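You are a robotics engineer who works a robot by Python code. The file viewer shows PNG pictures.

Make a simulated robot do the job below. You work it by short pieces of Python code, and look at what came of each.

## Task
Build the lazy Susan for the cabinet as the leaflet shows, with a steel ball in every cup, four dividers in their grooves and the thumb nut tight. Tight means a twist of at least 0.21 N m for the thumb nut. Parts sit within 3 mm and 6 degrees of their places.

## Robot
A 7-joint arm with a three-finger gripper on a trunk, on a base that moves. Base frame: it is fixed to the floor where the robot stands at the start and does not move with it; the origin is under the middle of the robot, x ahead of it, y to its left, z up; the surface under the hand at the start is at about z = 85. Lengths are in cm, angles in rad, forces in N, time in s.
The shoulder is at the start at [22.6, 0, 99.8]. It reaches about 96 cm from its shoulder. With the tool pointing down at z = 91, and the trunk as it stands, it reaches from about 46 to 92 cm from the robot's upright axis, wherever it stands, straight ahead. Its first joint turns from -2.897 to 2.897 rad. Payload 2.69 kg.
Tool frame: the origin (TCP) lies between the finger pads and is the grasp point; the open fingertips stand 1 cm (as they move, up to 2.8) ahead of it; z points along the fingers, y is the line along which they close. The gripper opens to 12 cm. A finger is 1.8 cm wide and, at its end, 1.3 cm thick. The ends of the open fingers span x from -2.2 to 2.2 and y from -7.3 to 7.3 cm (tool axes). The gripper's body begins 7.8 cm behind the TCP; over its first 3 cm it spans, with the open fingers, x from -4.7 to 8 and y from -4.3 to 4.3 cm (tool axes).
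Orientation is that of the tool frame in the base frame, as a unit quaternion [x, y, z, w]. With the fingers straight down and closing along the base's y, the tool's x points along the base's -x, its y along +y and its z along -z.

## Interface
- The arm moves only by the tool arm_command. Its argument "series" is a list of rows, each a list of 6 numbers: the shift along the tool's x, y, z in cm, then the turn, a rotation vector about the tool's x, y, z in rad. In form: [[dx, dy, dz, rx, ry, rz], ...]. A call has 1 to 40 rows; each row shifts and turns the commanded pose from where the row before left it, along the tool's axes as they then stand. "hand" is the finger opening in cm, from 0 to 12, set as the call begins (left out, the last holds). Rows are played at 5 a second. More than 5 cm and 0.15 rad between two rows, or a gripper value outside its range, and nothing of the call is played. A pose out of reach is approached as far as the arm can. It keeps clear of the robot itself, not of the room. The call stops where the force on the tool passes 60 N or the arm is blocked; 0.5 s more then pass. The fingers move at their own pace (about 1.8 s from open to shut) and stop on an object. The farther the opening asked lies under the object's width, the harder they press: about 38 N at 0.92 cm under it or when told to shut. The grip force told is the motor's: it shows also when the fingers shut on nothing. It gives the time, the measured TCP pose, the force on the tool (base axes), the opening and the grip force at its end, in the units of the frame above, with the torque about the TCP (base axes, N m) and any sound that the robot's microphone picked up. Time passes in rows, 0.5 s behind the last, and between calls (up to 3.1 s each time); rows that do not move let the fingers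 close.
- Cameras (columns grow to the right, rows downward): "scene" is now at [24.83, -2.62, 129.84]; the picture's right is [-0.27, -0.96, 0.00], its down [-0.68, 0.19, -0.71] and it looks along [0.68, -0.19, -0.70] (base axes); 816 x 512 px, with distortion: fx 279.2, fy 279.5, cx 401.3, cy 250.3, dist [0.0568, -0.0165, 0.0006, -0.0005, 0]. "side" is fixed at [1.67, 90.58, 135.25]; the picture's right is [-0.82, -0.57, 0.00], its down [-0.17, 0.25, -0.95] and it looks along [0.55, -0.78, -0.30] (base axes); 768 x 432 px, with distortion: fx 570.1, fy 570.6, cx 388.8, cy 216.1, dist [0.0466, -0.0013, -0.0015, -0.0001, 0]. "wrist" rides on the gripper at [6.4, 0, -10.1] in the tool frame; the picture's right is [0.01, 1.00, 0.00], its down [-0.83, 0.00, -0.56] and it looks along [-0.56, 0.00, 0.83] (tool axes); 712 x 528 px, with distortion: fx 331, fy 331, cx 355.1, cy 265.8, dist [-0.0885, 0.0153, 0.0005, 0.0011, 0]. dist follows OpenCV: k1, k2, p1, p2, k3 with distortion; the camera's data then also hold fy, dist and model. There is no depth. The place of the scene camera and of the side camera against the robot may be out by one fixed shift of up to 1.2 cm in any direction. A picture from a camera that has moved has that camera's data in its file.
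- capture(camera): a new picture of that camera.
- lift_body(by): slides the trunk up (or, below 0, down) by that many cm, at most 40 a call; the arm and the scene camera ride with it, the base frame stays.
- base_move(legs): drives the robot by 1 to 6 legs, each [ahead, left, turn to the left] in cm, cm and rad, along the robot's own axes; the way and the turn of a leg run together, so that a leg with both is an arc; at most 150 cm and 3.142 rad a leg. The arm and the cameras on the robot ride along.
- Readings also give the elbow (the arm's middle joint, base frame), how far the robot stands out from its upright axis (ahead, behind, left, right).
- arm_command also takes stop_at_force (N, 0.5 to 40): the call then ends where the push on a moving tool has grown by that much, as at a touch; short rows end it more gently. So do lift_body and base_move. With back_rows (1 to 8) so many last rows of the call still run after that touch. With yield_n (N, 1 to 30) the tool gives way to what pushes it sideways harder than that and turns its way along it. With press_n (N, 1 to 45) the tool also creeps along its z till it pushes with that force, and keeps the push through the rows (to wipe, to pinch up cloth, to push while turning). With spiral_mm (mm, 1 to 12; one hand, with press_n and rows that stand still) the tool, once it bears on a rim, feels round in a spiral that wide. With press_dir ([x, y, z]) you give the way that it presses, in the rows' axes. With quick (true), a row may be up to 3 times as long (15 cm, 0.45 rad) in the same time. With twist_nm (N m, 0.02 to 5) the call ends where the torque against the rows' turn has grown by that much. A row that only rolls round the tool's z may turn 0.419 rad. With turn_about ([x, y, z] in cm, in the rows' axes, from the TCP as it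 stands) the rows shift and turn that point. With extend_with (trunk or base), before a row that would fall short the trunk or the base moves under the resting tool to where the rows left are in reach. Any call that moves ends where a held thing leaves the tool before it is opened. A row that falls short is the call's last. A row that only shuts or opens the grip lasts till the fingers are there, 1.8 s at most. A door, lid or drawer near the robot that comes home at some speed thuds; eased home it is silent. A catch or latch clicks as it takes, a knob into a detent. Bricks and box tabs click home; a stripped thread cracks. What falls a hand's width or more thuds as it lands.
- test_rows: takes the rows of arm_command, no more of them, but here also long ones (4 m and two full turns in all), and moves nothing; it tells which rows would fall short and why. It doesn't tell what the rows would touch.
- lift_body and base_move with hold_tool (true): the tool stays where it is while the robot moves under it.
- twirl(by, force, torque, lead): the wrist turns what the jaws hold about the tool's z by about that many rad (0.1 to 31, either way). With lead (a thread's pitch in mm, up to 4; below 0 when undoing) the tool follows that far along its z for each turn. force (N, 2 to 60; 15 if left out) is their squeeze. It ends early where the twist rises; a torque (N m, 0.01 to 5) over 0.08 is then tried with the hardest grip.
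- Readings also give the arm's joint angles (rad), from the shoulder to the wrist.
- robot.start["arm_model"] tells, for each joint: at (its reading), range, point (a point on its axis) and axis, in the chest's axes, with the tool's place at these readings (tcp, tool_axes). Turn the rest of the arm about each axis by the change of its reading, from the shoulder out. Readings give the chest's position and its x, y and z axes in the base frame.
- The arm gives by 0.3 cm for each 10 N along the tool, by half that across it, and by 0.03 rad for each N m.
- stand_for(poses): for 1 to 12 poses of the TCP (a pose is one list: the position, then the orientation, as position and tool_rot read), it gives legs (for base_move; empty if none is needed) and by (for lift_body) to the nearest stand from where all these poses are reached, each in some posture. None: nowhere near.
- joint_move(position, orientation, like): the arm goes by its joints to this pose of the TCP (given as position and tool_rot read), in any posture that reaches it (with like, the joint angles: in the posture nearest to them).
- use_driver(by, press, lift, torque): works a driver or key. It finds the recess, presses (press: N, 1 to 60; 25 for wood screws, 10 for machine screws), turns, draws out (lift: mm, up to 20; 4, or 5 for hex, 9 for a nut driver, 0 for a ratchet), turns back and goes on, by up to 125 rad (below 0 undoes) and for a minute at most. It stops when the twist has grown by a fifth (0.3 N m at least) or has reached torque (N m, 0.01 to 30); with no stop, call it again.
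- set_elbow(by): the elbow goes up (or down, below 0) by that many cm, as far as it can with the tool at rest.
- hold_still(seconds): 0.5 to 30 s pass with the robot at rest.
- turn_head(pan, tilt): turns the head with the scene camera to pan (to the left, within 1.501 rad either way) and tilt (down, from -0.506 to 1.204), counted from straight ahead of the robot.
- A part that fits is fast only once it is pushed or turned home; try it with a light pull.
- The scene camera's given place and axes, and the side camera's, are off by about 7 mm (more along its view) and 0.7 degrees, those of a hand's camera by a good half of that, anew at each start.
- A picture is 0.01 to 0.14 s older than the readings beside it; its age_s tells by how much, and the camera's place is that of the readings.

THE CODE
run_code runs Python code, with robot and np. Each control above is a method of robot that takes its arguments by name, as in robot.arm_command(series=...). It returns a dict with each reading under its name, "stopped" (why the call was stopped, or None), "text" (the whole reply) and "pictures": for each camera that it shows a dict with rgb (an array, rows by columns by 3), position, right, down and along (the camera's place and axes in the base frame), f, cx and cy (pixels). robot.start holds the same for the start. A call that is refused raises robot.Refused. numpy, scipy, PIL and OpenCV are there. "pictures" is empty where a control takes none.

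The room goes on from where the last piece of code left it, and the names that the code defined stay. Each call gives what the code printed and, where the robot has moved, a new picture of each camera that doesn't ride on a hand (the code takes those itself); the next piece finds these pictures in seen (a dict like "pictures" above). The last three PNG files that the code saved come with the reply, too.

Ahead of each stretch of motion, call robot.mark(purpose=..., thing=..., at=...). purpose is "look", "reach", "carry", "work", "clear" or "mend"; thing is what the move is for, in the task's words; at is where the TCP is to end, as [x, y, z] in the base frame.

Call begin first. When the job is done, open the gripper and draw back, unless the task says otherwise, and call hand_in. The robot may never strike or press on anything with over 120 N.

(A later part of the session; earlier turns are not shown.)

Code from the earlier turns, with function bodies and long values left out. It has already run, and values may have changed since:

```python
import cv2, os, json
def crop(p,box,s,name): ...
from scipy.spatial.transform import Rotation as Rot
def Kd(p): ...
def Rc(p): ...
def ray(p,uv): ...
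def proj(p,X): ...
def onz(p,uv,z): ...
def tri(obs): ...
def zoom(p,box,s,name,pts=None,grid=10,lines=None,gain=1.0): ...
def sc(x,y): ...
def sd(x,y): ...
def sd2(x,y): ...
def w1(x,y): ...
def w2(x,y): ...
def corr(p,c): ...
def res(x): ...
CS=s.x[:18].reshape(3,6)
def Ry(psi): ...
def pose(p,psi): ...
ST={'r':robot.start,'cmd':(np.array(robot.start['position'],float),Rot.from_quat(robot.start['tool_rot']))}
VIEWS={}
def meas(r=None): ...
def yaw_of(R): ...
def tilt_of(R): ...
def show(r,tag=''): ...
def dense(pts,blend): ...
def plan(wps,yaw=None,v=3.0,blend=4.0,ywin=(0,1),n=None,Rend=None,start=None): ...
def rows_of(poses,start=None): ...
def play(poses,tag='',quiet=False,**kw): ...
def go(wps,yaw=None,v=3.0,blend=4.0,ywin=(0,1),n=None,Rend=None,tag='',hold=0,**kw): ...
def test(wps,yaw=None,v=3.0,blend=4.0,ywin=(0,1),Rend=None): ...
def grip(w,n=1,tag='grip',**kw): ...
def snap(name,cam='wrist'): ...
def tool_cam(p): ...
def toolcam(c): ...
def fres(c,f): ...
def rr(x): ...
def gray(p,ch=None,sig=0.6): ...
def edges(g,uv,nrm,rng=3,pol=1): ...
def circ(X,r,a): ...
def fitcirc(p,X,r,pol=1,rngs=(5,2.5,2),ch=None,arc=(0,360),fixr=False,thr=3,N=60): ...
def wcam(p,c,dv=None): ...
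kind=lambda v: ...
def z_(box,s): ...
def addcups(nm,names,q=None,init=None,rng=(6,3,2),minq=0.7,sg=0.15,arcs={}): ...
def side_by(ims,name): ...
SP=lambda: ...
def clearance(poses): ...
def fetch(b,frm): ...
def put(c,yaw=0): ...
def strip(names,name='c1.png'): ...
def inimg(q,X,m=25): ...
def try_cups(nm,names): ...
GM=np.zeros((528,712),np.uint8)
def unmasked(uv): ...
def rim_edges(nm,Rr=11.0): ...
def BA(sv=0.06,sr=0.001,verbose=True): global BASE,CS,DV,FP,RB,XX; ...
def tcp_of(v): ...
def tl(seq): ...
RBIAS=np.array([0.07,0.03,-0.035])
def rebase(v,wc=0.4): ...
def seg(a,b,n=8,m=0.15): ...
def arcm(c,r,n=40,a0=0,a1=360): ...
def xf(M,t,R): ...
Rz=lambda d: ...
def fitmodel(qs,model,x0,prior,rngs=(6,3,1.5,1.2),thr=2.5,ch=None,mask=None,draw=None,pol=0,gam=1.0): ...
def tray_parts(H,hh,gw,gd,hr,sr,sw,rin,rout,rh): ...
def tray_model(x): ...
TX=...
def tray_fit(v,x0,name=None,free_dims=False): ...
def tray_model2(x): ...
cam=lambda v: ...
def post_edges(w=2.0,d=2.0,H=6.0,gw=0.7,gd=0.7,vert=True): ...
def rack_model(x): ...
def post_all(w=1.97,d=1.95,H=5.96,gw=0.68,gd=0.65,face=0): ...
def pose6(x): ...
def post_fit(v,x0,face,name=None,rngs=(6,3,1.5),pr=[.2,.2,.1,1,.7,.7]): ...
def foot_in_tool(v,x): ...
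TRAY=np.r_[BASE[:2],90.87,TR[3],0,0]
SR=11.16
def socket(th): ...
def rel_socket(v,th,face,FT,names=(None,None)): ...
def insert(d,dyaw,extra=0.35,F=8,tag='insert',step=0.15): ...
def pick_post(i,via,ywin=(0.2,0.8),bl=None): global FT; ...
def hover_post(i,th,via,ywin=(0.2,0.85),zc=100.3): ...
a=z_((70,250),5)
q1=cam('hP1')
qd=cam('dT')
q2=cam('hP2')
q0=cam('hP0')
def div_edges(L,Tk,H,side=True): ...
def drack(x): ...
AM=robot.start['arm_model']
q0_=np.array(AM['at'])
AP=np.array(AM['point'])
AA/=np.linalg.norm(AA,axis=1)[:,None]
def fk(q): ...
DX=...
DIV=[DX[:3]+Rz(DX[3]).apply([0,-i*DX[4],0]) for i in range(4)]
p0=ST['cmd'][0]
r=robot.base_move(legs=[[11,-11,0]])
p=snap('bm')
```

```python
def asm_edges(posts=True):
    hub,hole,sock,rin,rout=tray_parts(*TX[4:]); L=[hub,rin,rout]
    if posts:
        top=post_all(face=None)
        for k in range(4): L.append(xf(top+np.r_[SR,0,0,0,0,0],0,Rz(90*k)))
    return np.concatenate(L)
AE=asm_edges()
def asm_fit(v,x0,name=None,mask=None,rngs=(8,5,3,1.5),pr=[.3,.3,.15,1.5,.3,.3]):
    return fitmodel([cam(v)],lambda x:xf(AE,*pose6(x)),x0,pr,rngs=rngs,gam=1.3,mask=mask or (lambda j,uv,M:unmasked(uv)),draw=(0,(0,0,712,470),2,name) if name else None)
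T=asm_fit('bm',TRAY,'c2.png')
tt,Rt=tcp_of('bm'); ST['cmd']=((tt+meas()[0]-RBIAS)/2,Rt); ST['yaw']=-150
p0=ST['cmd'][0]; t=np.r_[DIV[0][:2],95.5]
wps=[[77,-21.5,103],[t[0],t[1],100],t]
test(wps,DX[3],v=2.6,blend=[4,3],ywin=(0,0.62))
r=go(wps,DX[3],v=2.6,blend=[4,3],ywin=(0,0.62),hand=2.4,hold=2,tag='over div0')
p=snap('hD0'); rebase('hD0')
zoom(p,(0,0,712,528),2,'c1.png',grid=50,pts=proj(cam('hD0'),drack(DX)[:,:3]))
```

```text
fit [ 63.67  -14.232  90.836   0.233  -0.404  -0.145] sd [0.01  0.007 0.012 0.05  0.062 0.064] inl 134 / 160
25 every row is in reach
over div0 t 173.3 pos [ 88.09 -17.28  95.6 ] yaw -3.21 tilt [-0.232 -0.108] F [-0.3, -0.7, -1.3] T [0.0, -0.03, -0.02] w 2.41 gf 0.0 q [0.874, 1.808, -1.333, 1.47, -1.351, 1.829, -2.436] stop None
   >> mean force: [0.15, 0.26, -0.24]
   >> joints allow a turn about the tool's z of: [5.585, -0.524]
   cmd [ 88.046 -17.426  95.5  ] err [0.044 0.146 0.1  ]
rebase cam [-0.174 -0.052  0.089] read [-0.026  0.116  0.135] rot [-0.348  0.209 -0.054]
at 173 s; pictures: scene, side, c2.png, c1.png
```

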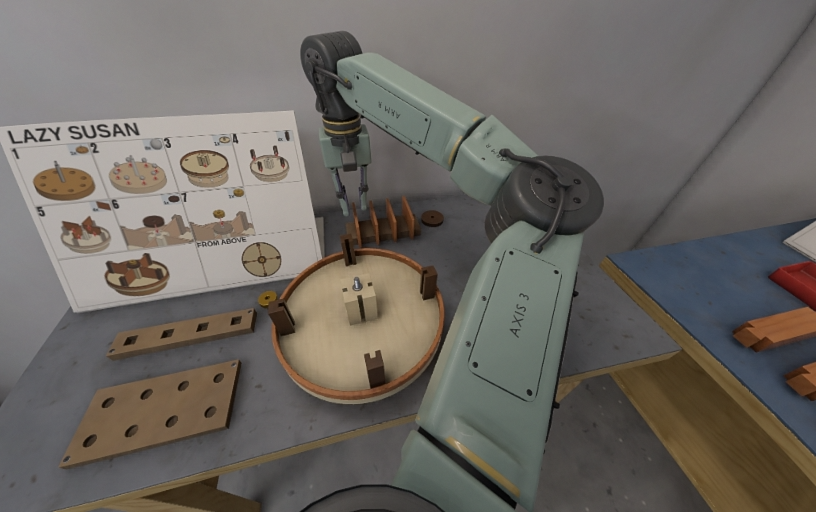

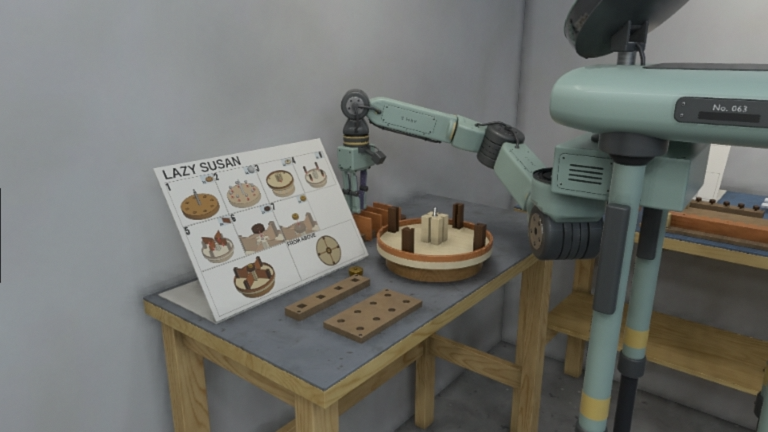

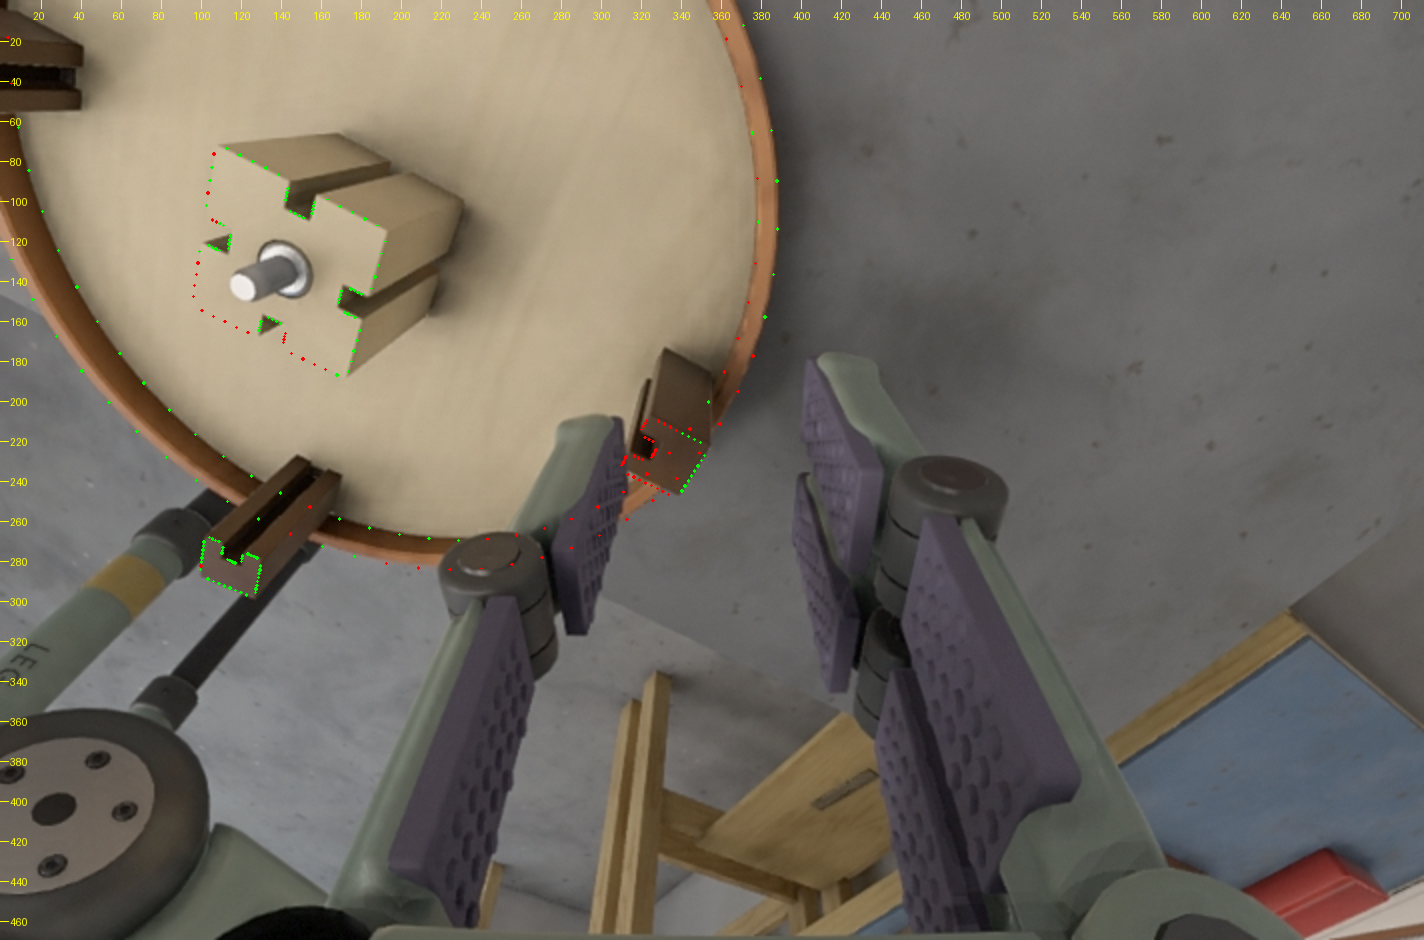

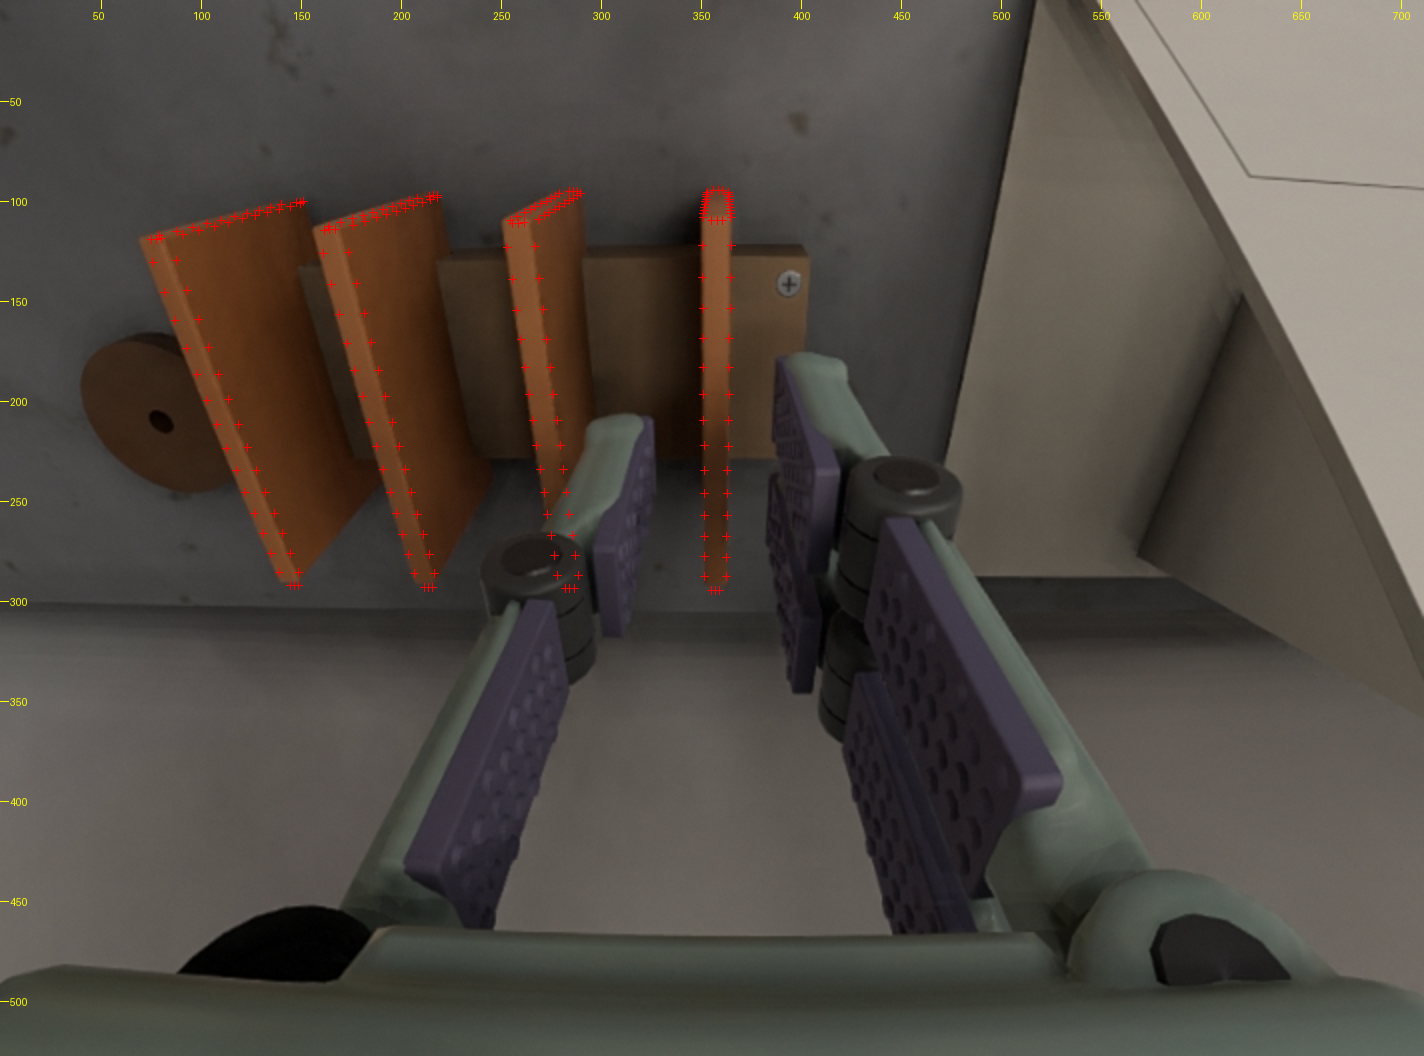

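```python
GM0=GM.copy()
def fmask(w):
    """finger mask for an opening w"""
    m=np.zeros((528,712),np.uint8); tc=toolcam(CS[0]); h=w/2
    for sy,xa,xb in [(-1,-1.0,1.0),(1,-2.3,2.3)]:
        for (z0,y0,z1,y1,th) in [(2.35,h-0.03,-2.4,h+0.1,1.5),(-2.2,h+0.3,-4.2,h+0.3,2.1),(-4,h+0.2,-7.5,1.9,1.9)]:
            c=np.array([[x,sy*(y+dy),z] for x in (xa,xb) for z,y in ((z0,y0),(z1,y1)) for dy in (0,th)])
            cv2.fillConvexPoly(m,cv2.convexHull(np.round(proj(tc,c)).astype(np.int32)),1)
    m[452:]=1; return m
def set_mask(w):
    global GM; GM=fmask(w)
set_mask(2.4)
DX=fitmodel([cam('hD0')],drack,DX,[.3,.2,.2,1,.01,.3,.05,.2],rngs=(3,2,1.5),mask=lambda j,uv,M:unmasked(uv),draw=(0,(60,80,400,310),4,'c1.png'))
DIV=[DX[:3]+Rz(DX[3]).apply([0,-i*DX[4],0]) for i in range(4)]; print(np.array(DIV))
def div_fit(v,x0,name=None,rngs=(5,3,1.5),pr=[.2,.2,.1,1,1,1],M=None):
    M=div_edges(*DD) if M is None else M; set_mask(VIEWS[v]['w'])
    x=fitmodel([cam(v)],lambda x:xf(M,*pose6(x)),x0,pr,rngs=rngs,gam=1.3,thr=2,mask=lambda j,uv,M:unmasked(uv),draw=(0,(290,70,420,380),4,name) if name else None)
    tt,Rt=tcp_of(v); P_,R_=pose6(x); print('  divider foot in tool',Rt.inv().apply(P_-tt),'axis',np.degrees(Rt.inv().apply(R_.apply([0,0,-1]))[:2]),'yaw rel',x[3]-yaw_of(Rt))
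    return x
DD=DX[5:8].copy()
x=div_fit('hD0',np.r_[DIV[0],DX[3],0,0],rngs=(2,1.5),pr=[.1,.1,.02,1,.5,.1])
```

```text
fit [ 87.907 -17.43   86.31   -3.207   3.976   9.149   0.585   5.56 ] sd [0.019 0.004 0.186 0.037 0.01  0.028 0.005 0.179] inl 177 / 196
[[ 87.907 -17.43   86.31 ]
 [ 87.685 -21.399  86.31 ]
 [ 87.463 -25.369  86.31 ]
 [ 87.24  -29.338  86.31 ]]
fit [ 87.913 -17.41   86.3    -3.184   0.267  -0.068] sd [0.017 0.019 0.026 0.094 0.192 0.162] inl 53 / 56
  divider foot in tool [-0.067  0.128  9.288] axis [-0.241  0.63 ] yaw rel 0.08970562721681352
at 173 s; pictures: c1.png
```

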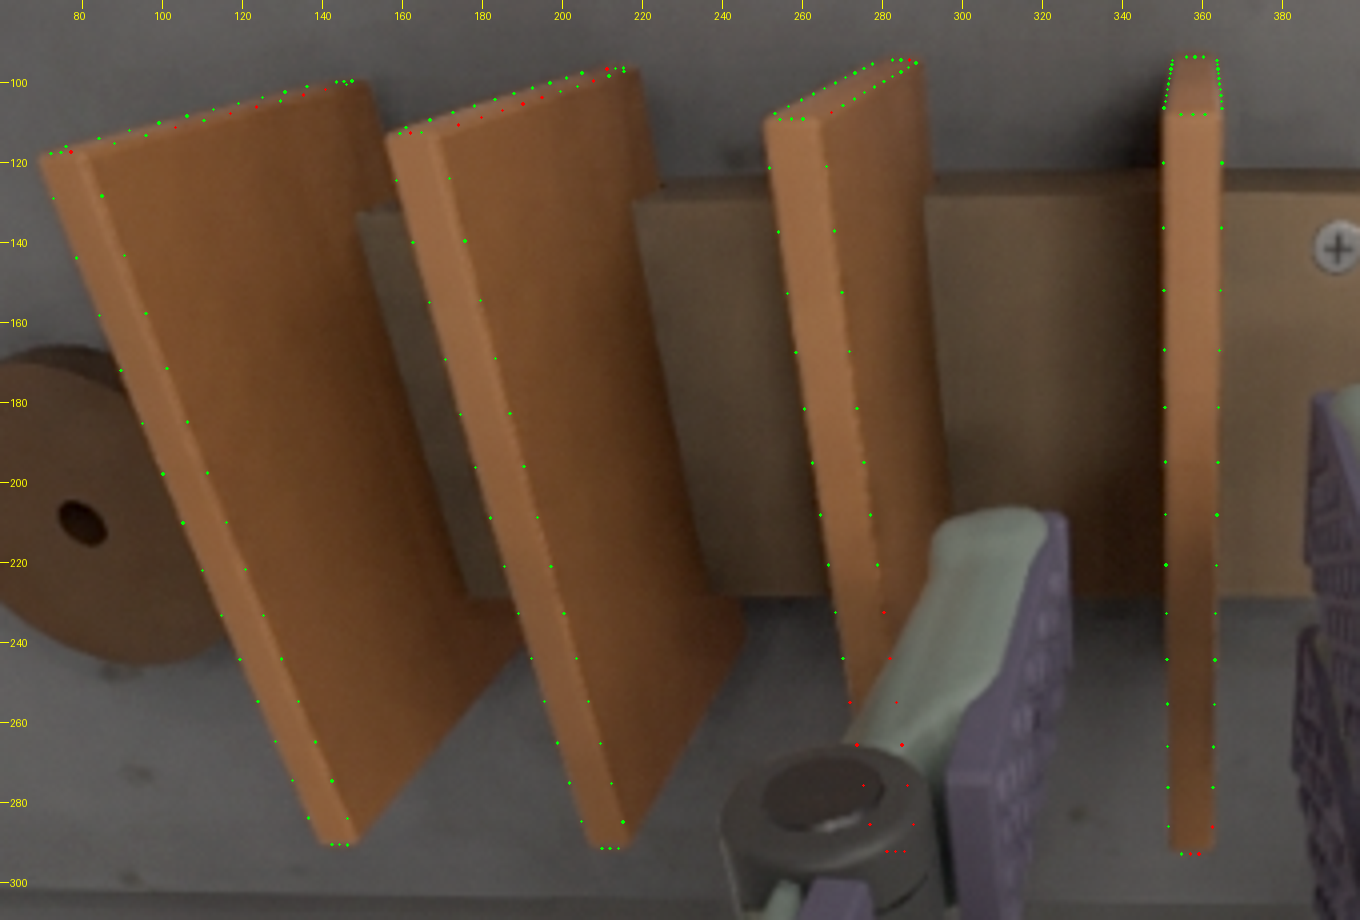

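```python
DX=fitmodel([cam('hD0')],drack,np.r_[DX[:2],85.9,DX[3],4.0,9.2,0.6,5.88],[.3,.2,.1,1,.001,.3,.05,.1],rngs=(2,1.5),mask=lambda j,uv,M:unmasked(uv))
DD=DX[5:8].copy(); tt,Rt=tcp_of('hD0'); sh=ST['cmd'][0]-tt
DIV=[DX[:3]+sh+Rz(DX[3]).apply([0,-i*DX[4],0]) for i in range(4)]; print(np.array(DIV))
t=np.r_[DIV[0][:2],DIV[0][2]+DD[2]-0.8]
r=go([t+[0,0,2.5],t],DX[3],v=1.3,blend=1.5,hold=1,tag='down div0')
snap('aD0'); rebase('aD0')
x=div_fit('aD0',np.r_[DIV[0],DX[3],0,0],'c1.png',rngs=(8,5,3,1.5),pr=[.2,.2,.2,1,.7,.1])
r=grip(0.0,n=2); snap('gD0')
x=div_fit('gD0',x,'c2.png',pr=[.2,.2,.1,1,.7,.1])
```

```text
fit [ 87.945 -17.432  86.044  -3.192   4.      9.202   0.589   5.742] sd [0.01  0.004 0.153 0.038 0.001 0.015 0.005 0.154] inl 169 / 188
[[ 88.054 -17.366  86.02 ]
 [ 87.831 -21.36   86.02 ]
 [ 87.609 -25.354  86.02 ]
 [ 87.386 -29.347  86.02 ]]
down div0 t 174.8 pos [ 88.22 -17.34  90.85] yaw -3.21 tilt [0.461 0.102] F [-0.1, 0.0, -0.2] T [0.02, -0.05, -0.02] w 2.41 gf 0.0 q [0.899, 1.744, -1.381, 1.538, -1.403, 1.758, -2.417] stop None
   >> joints allow a turn about the tool's z of: [5.585, -0.524]
   cmd [ 88.054 -17.366  90.962] err [ 0.166  0.026 -0.112]
rebase cam [-0.03   0.045  0.028] read [ 0.096 -0.004 -0.077] rot [ 0.086 -0.361 -0.002]
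fit [ 87.974 -17.317  86.327  -2.938   0.095  -0.017] sd [0.016 0.014 0.032 0.08  0.136 0.099] inl 45 / 50
  divider foot in tool [ 0.08  -0.007  4.663] axis [ 0.344 -0.01 ] yaw rel 0.25586323877523753
grip t 176.0 pos [ 88.22 -17.35  90.84] yaw -3.21 tilt [0.461 0.102] F [1.0, 0.5, 0.3] T [0.0, 0.01, 0.01] w 0.6 gf 37.2 q [0.899, 1.744, -1.381, 1.538, -1.403, 1.758, -2.417] stop None
   >> mean force: [-0.09, 0.01, 0.1]
   >> joints allow a turn about the tool's z of: [5.585, -0.524]
   cmd [ 88.07  -17.352  90.95 ] err [ 0.15   0.002 -0.11 ]
fit [ 88.019 -17.323  86.06   -2.973  -0.2     0.001] sd [0.017 0.013 0.03  0.076 0.131 0.1  ] inl 33 / 38
  divider foot in tool [ 0.037 -0.     4.92 ] axis [ 0.347 -0.305] yaw rel 0.2306078128158906
at 176 s; pictures: scene, side, c1.png, c2.png
```

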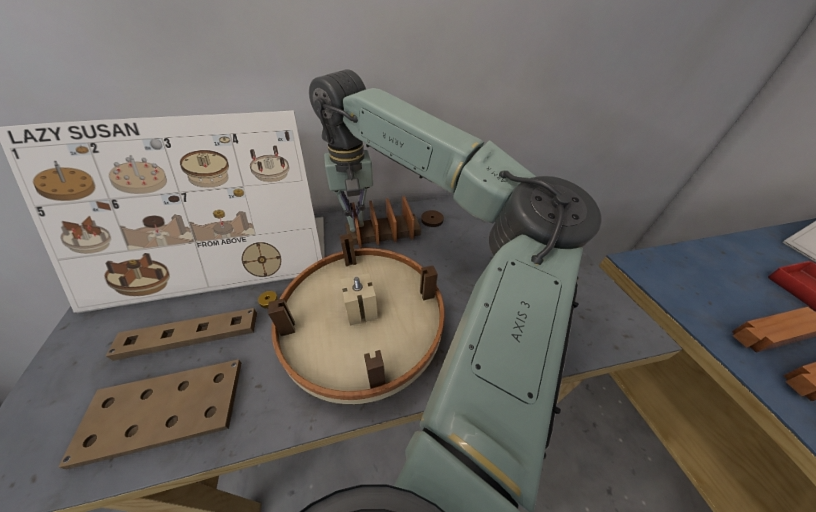

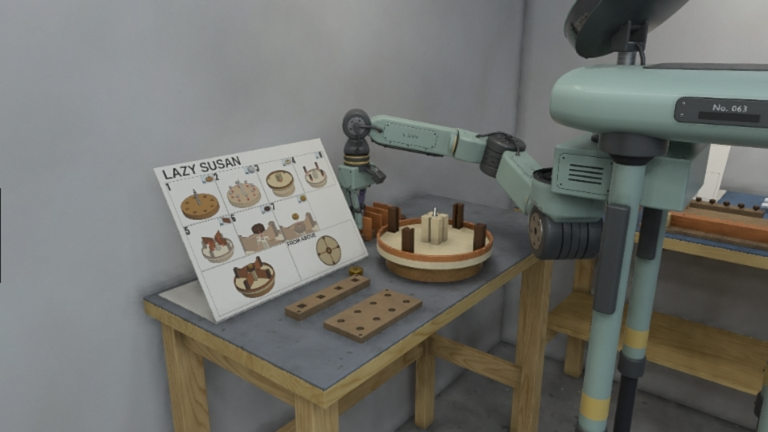

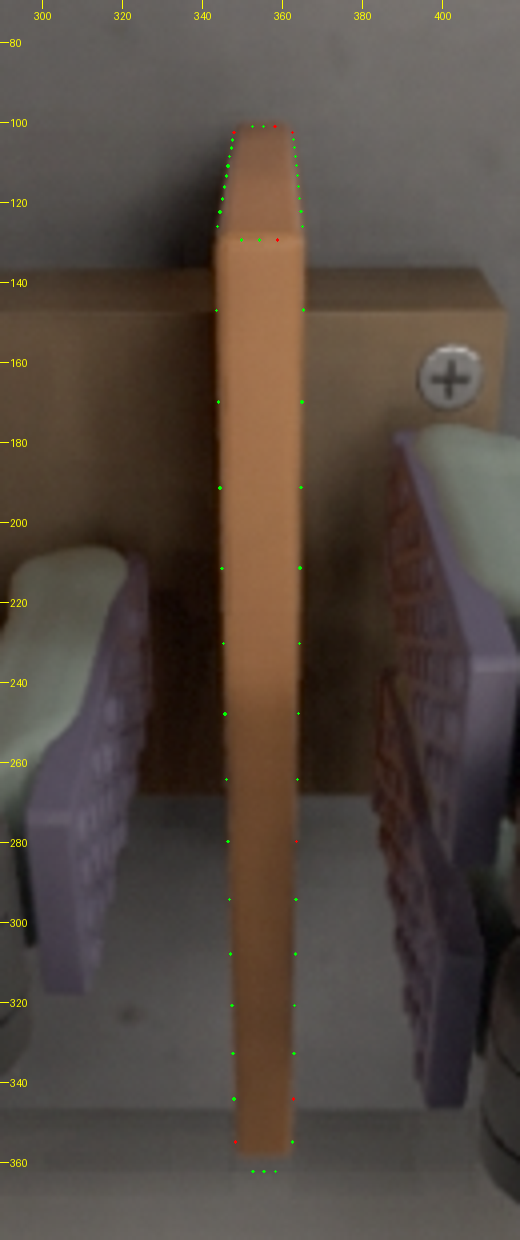

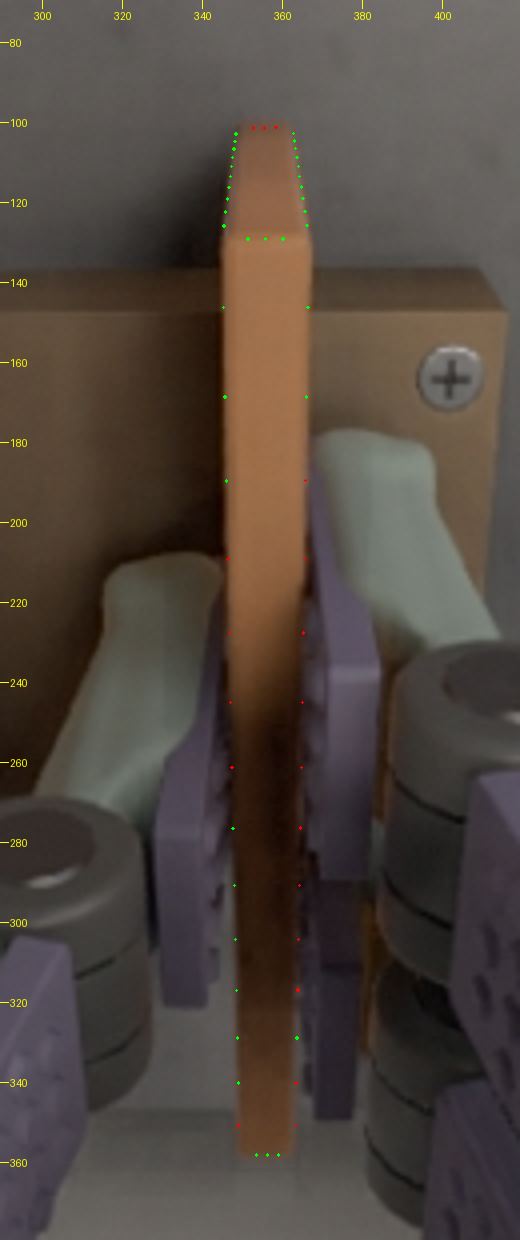

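```python
FD=foot_in_tool('gD0',x); TRAY=np.r_[63.58,-14.35,90.87,0.45,0,0]; RD=6.18
def slot(th): return TRAY[:3]+Rz(TRAY[3]+th).apply([RD,0,0])
def hover_div(i,th,yw,via,ywin=(0.3,0.85),tilt=0.0):
    p0,Rn=ST['cmd']; Rend=Ry(yw+TRAY[3]-0.15)*Rot.from_rotvec([0,np.radians(tilt),0])
    t=slot(th)-Rend.apply(FD[0]); t[2]=102.45
    wps=[[p0[0],p0[1],103.3]]+via+[[t[0],t[1],103.5],t]
    poses,y1=plan(wps,yw,2.6,[3.5]+[4]*len(via)+[1.0],ywin,start=(p0+[0,0,1.2],Rn),Rend=Rend)
    poses=[(p0+[0,0,d],Rn) for d in (0.15,0.55,1.2)]+poses; poses+=[poses[-1]]*3
    tr=robot.test_rows(series=rows_of(poses[:40]))['text']; print(len(poses),tr); assert 'every row' in tr
    robot.mark(purpose='carry',thing='divider',at=(t-[0,0,6.6]).tolist())
    r=play(poses,'div%d over slot'%i); ST['yaw']=y1; assert not r['stopped']
    snap('sD%d'%i); rebase('sD%d'%i)
hover_div(0,0,0,[],tilt=-0.3)
set_mask(0.6); GM[90:365,340:372]=1
T=asm_fit('sD0',TRAY,'c1.png')
zoom(VIEWS['sD0'],(280,30,430,200),7,'c2.png',gain=1.2)
```

```text
20 every row is in reach
div0 over slot t 180.1 pos [ 69.84 -14.29 102.42] yaw 0.46 tilt [0.344 0.001] F [-0.8, 0.2, -1.1] T [0.0, 0.03, -0.02] w 0.6 gf 36.8 q [1.178, 1.88, -1.021, 2.005, -1.037, 1.895, -2.143] stop None
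   >> mean force: [0.21, 0.1, -0.25]
   >> joints allow a turn about the tool's z of: [0.873, -0.873]
   cmd [ 69.771 -14.301 102.45 ] err [ 0.069  0.011 -0.03 ]
rebase cam [ 0.02  -0.064  0.069] read [-0.001 -0.019  0.005] rot [-0.01   0.129 -0.062]
fit [ 63.457 -14.352  90.997   0.567  -0.137   0.589] sd [0.007 0.003 0.006 0.02  0.038 0.067] inl 124 / 172
at 180 s; pictures: scene, side, c1.png, c2.png
```

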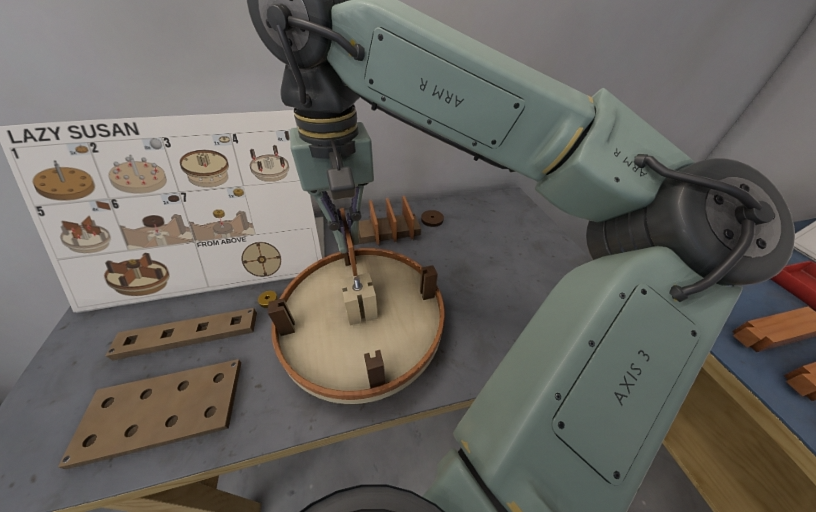

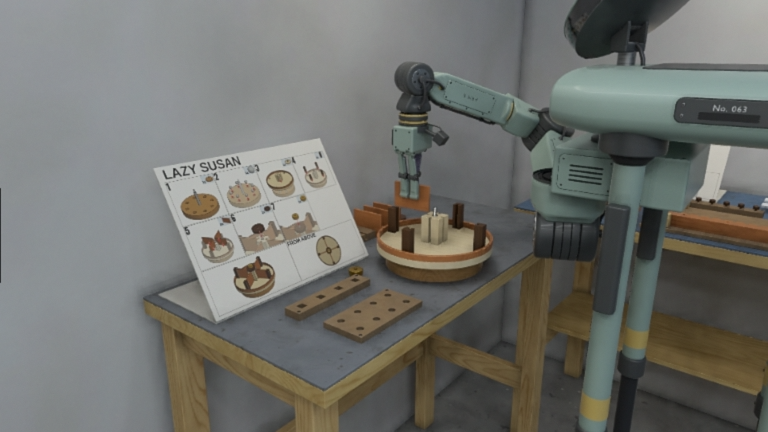

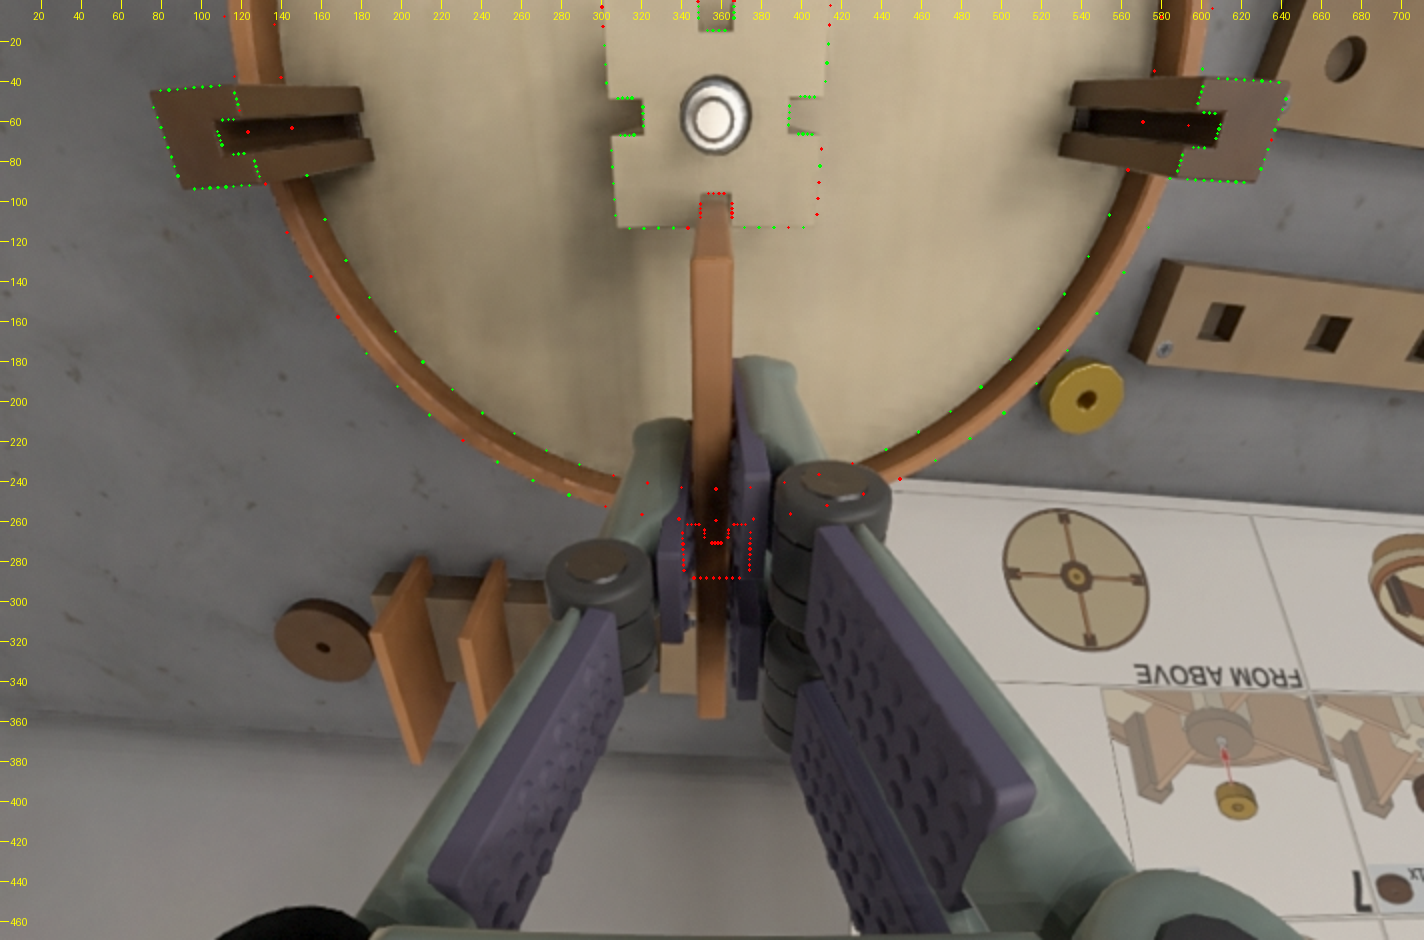

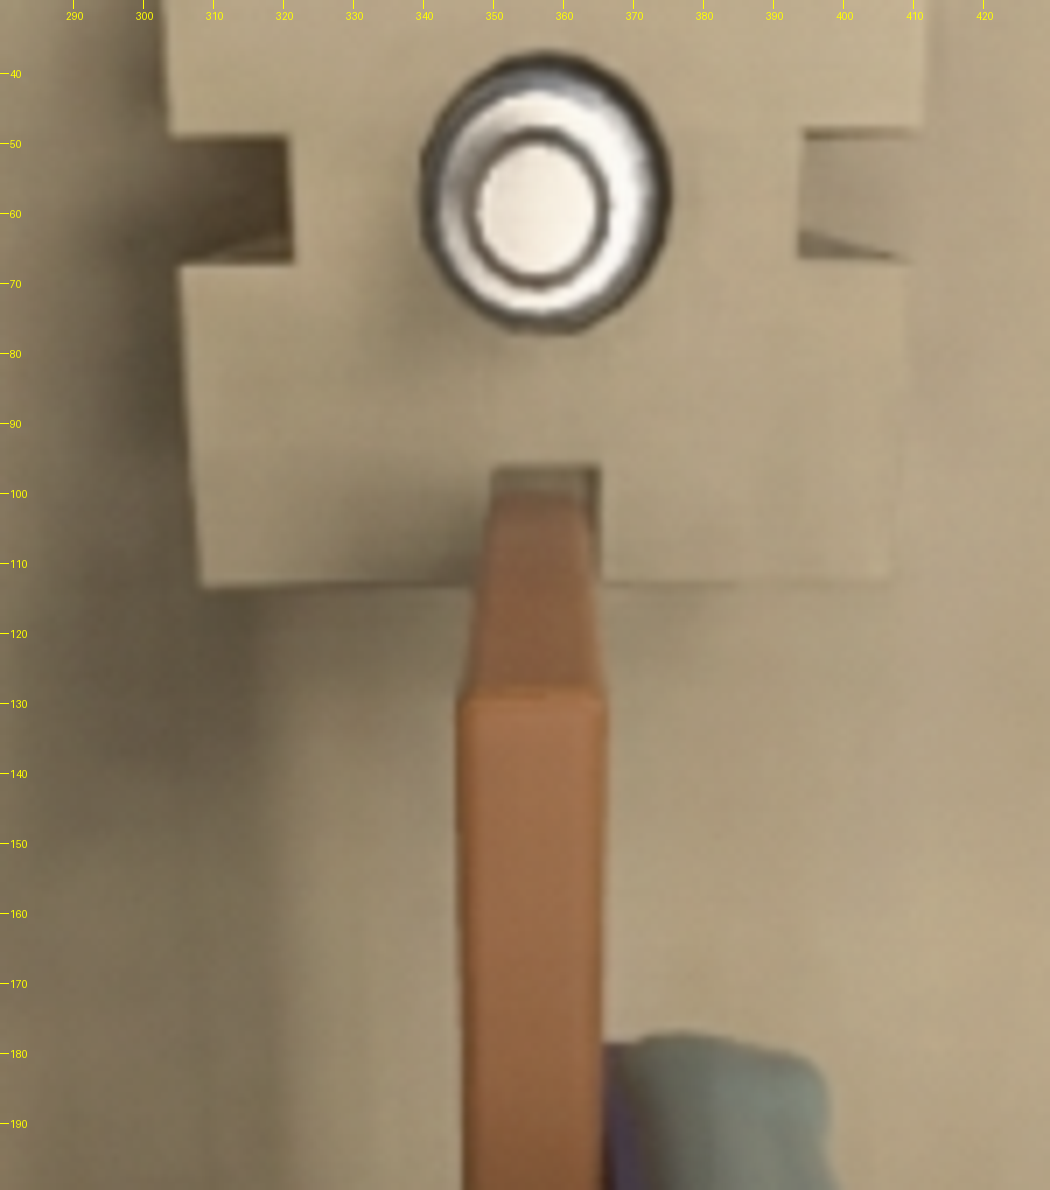

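```python
def rel_slot(v,th,T,ydiv,name=None):
    tt,Rt=tcp_of(v); Rw=Rt*FD[1]; rv=np.degrees((Rw*Rz(-(Rw.as_euler('xyz',degrees=True)[2]))).as_rotvec())
    x=div_fit(v,np.r_[tt+Rt.apply(FD[0]),Rw.as_euler('xyz',degrees=True)[2],rv[:2]],name,rngs=(2,1.5),pr=[.1,.1,.05,.3,.3,.15])
    Pd,Rd=pose6(x); Pt,Rr=pose6(T); Rs=Rr*Rz(th)
    ends=[Pd+Rd.apply([s*DD[0]/2,0,0]) for s in (-1,1)]
    loc=sorted([Rs.inv().apply(e-Pt) for e in ends],key=lambda e:e[0])
    print('ends in slot frame (radial, side, up)',loc[0],loc[1])
    mid=(loc[0]+loc[1])/2; dy=np.degrees(np.arctan2(loc[1][1]-loc[0][1],DD[0]))
    d=Rs.apply([RD-mid[0],-mid[1],0]); d[2]=-mid[2]
    print('d',d,'dyaw %.2f'%-dy); return d,-dy,x
d,dyaw,x=rel_slot('sD0',0,T,0,'c1.png')
# the far post in the tray's frame, from the picture after it was let go
for v in ['hP1','rP1']: pass
zoom(robot.capture(camera='side')['pictures']['side'],(380,170,460,250),12,'c2.png')
zoom(robot.capture(camera='scene')['pictures']['scene'],(325,205,395,325),9,'c3.png')
```

```text
fit [ 69.82  -14.376  97.591   0.295  -0.146  -0.186] sd [0.034 0.016 0.028 0.095 0.157 0.259] inl 27 / 33
  divider foot in tool [-0.015 -0.01   4.928] axis [-0.015 -0.137] yaw rel 0.05711911669985442
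ends in slot frame (radial, side, up) [ 1.694 -0.08   6.596] [10.895 -0.124  6.721]
d [-0.115  0.101 -6.658] dyaw 0.27
at 180 s; pictures: c1.png, c2.png, c3.png
```

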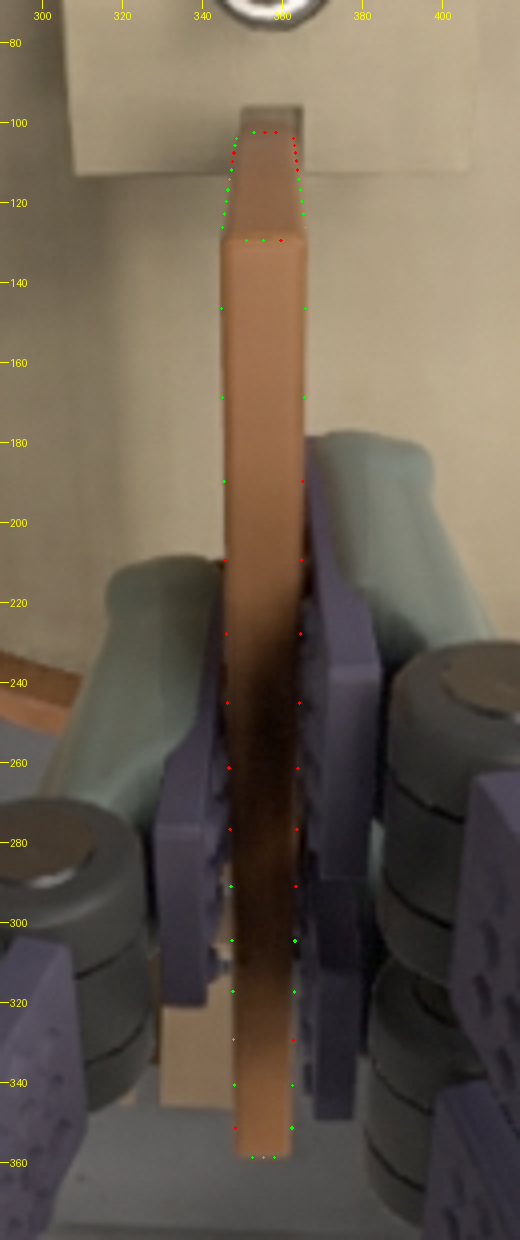

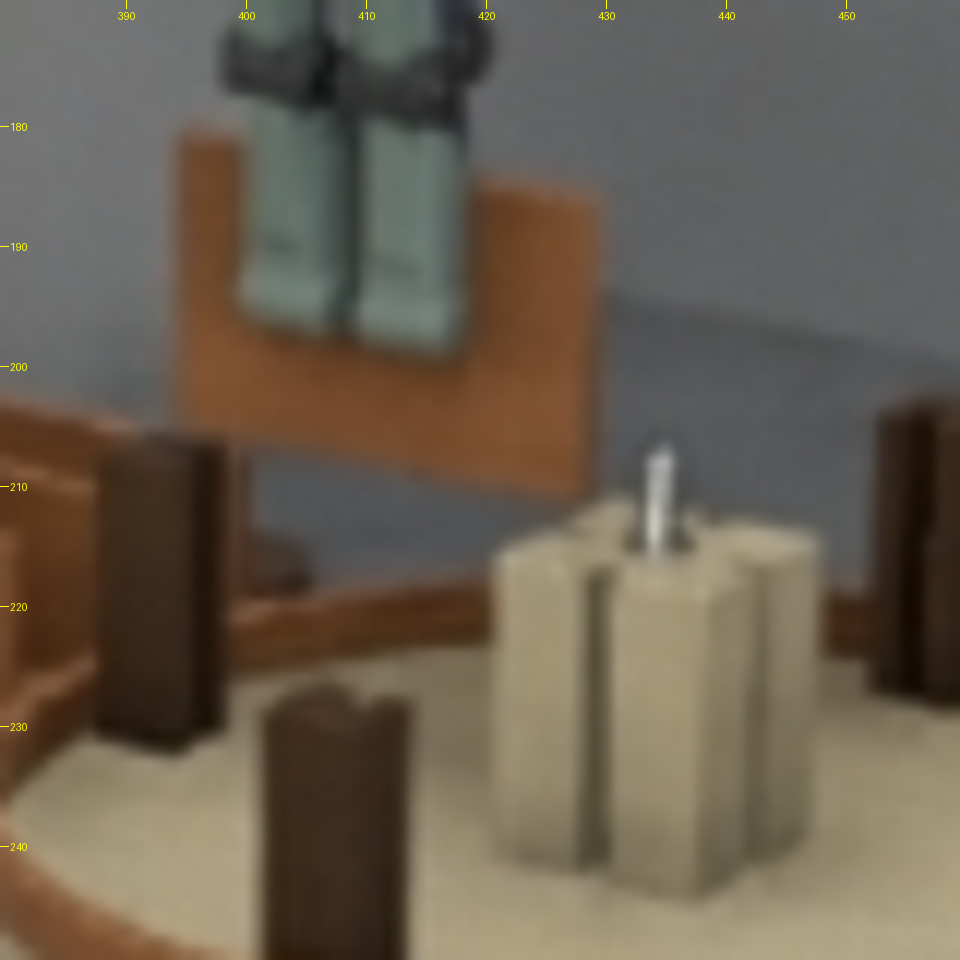

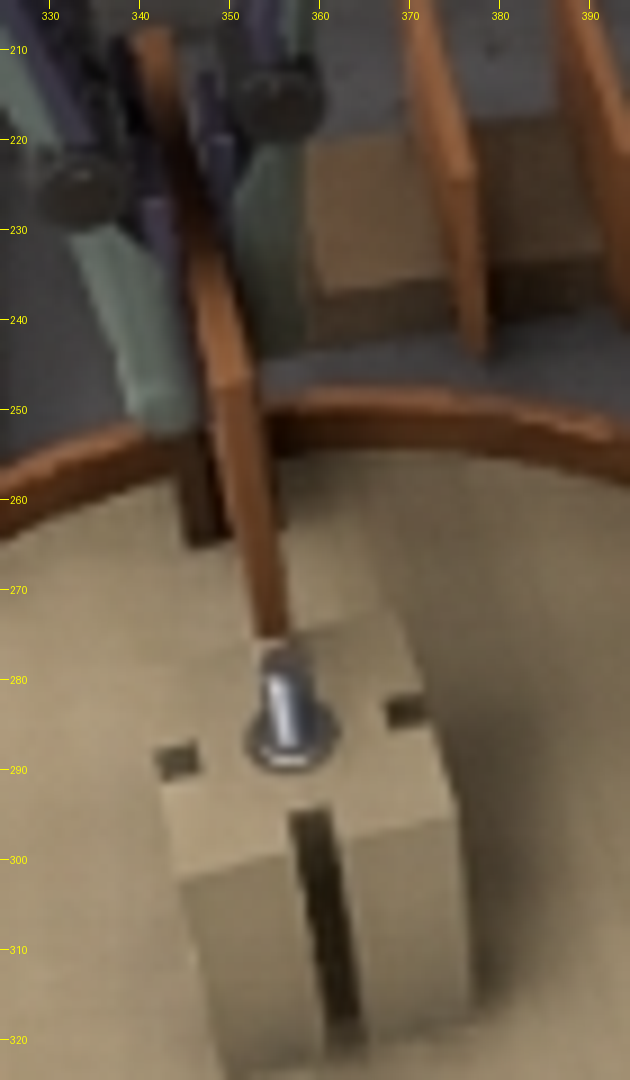

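```python
def slide(d,dyaw,F=5,tag='slide',dtilt=None):
    p0,Rn=ST['cmd']; Rv=Rz(dyaw)*Rn
    if dtilt is not None: Rv=Rot.from_rotvec(np.radians([dtilt[0],dtilt[1],0]))*Rv
    xy=p0[:2]+d[:2]; z1=p0[2]+d[2]
    zs=np.r_[p0[2]-0.03,p0[2]-0.1,np.arange(p0[2]-0.22,p0[2]-1.2,-0.14),p0[2]-1.35,np.arange(p0[2]-1.7,z1+0.6,-0.45),np.arange(z1+0.45,z1-0.55,-0.14)]
    r=play([(np.r_[xy,z],Rv) for z in zs],tag,stop_at_force=F)
    z=meas(r)[0][2]-RBIAS[2]
    if r['stopped']: ST['cmd']=(np.r_[xy,z],Rv)
    print('  left to seat',z-z1,'rows',len(zs)); return r,z-z1
d=np.array([-0.05,0.085,-6.6])
robot.mark(purpose='work',thing='divider',at=(ST['cmd'][0]+d).tolist())
r,left=slide(d,0.2)
p=snap('iD0'); zoom(p,(220,30,490,400),3,'c1.png',gain=1.2)
```

```text
slide t 186.2 pos [ 69.71 -14.26  96.04] yaw 0.80 tilt [0.342 0.232] F [0.3, 0.5, 1.1] T [-0.03, -0.03, -0.03] w 0.6 gf 37.1 q [1.232, 1.859, -1.157, 2.126, -1.107, 1.745, -2.161] stop stopped in row 28: the force on the tool changed by as much as was asked; the commanded pose now lies on the row's line, as far along as the tool got
   >> joints allow a turn about the tool's z of: [0.873, -0.873]
   >> stopped in row 28: the force on the tool changed by as much as was asked; the commanded pose now lies on the row's line, as far along as the tool got
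   cmd [ 69.71 -14.26  96.04] err [0. 0. 0.]
  left to seat 0.20083824117214988 rows 29
at 186 s; pictures: scene, side, c1.png
```

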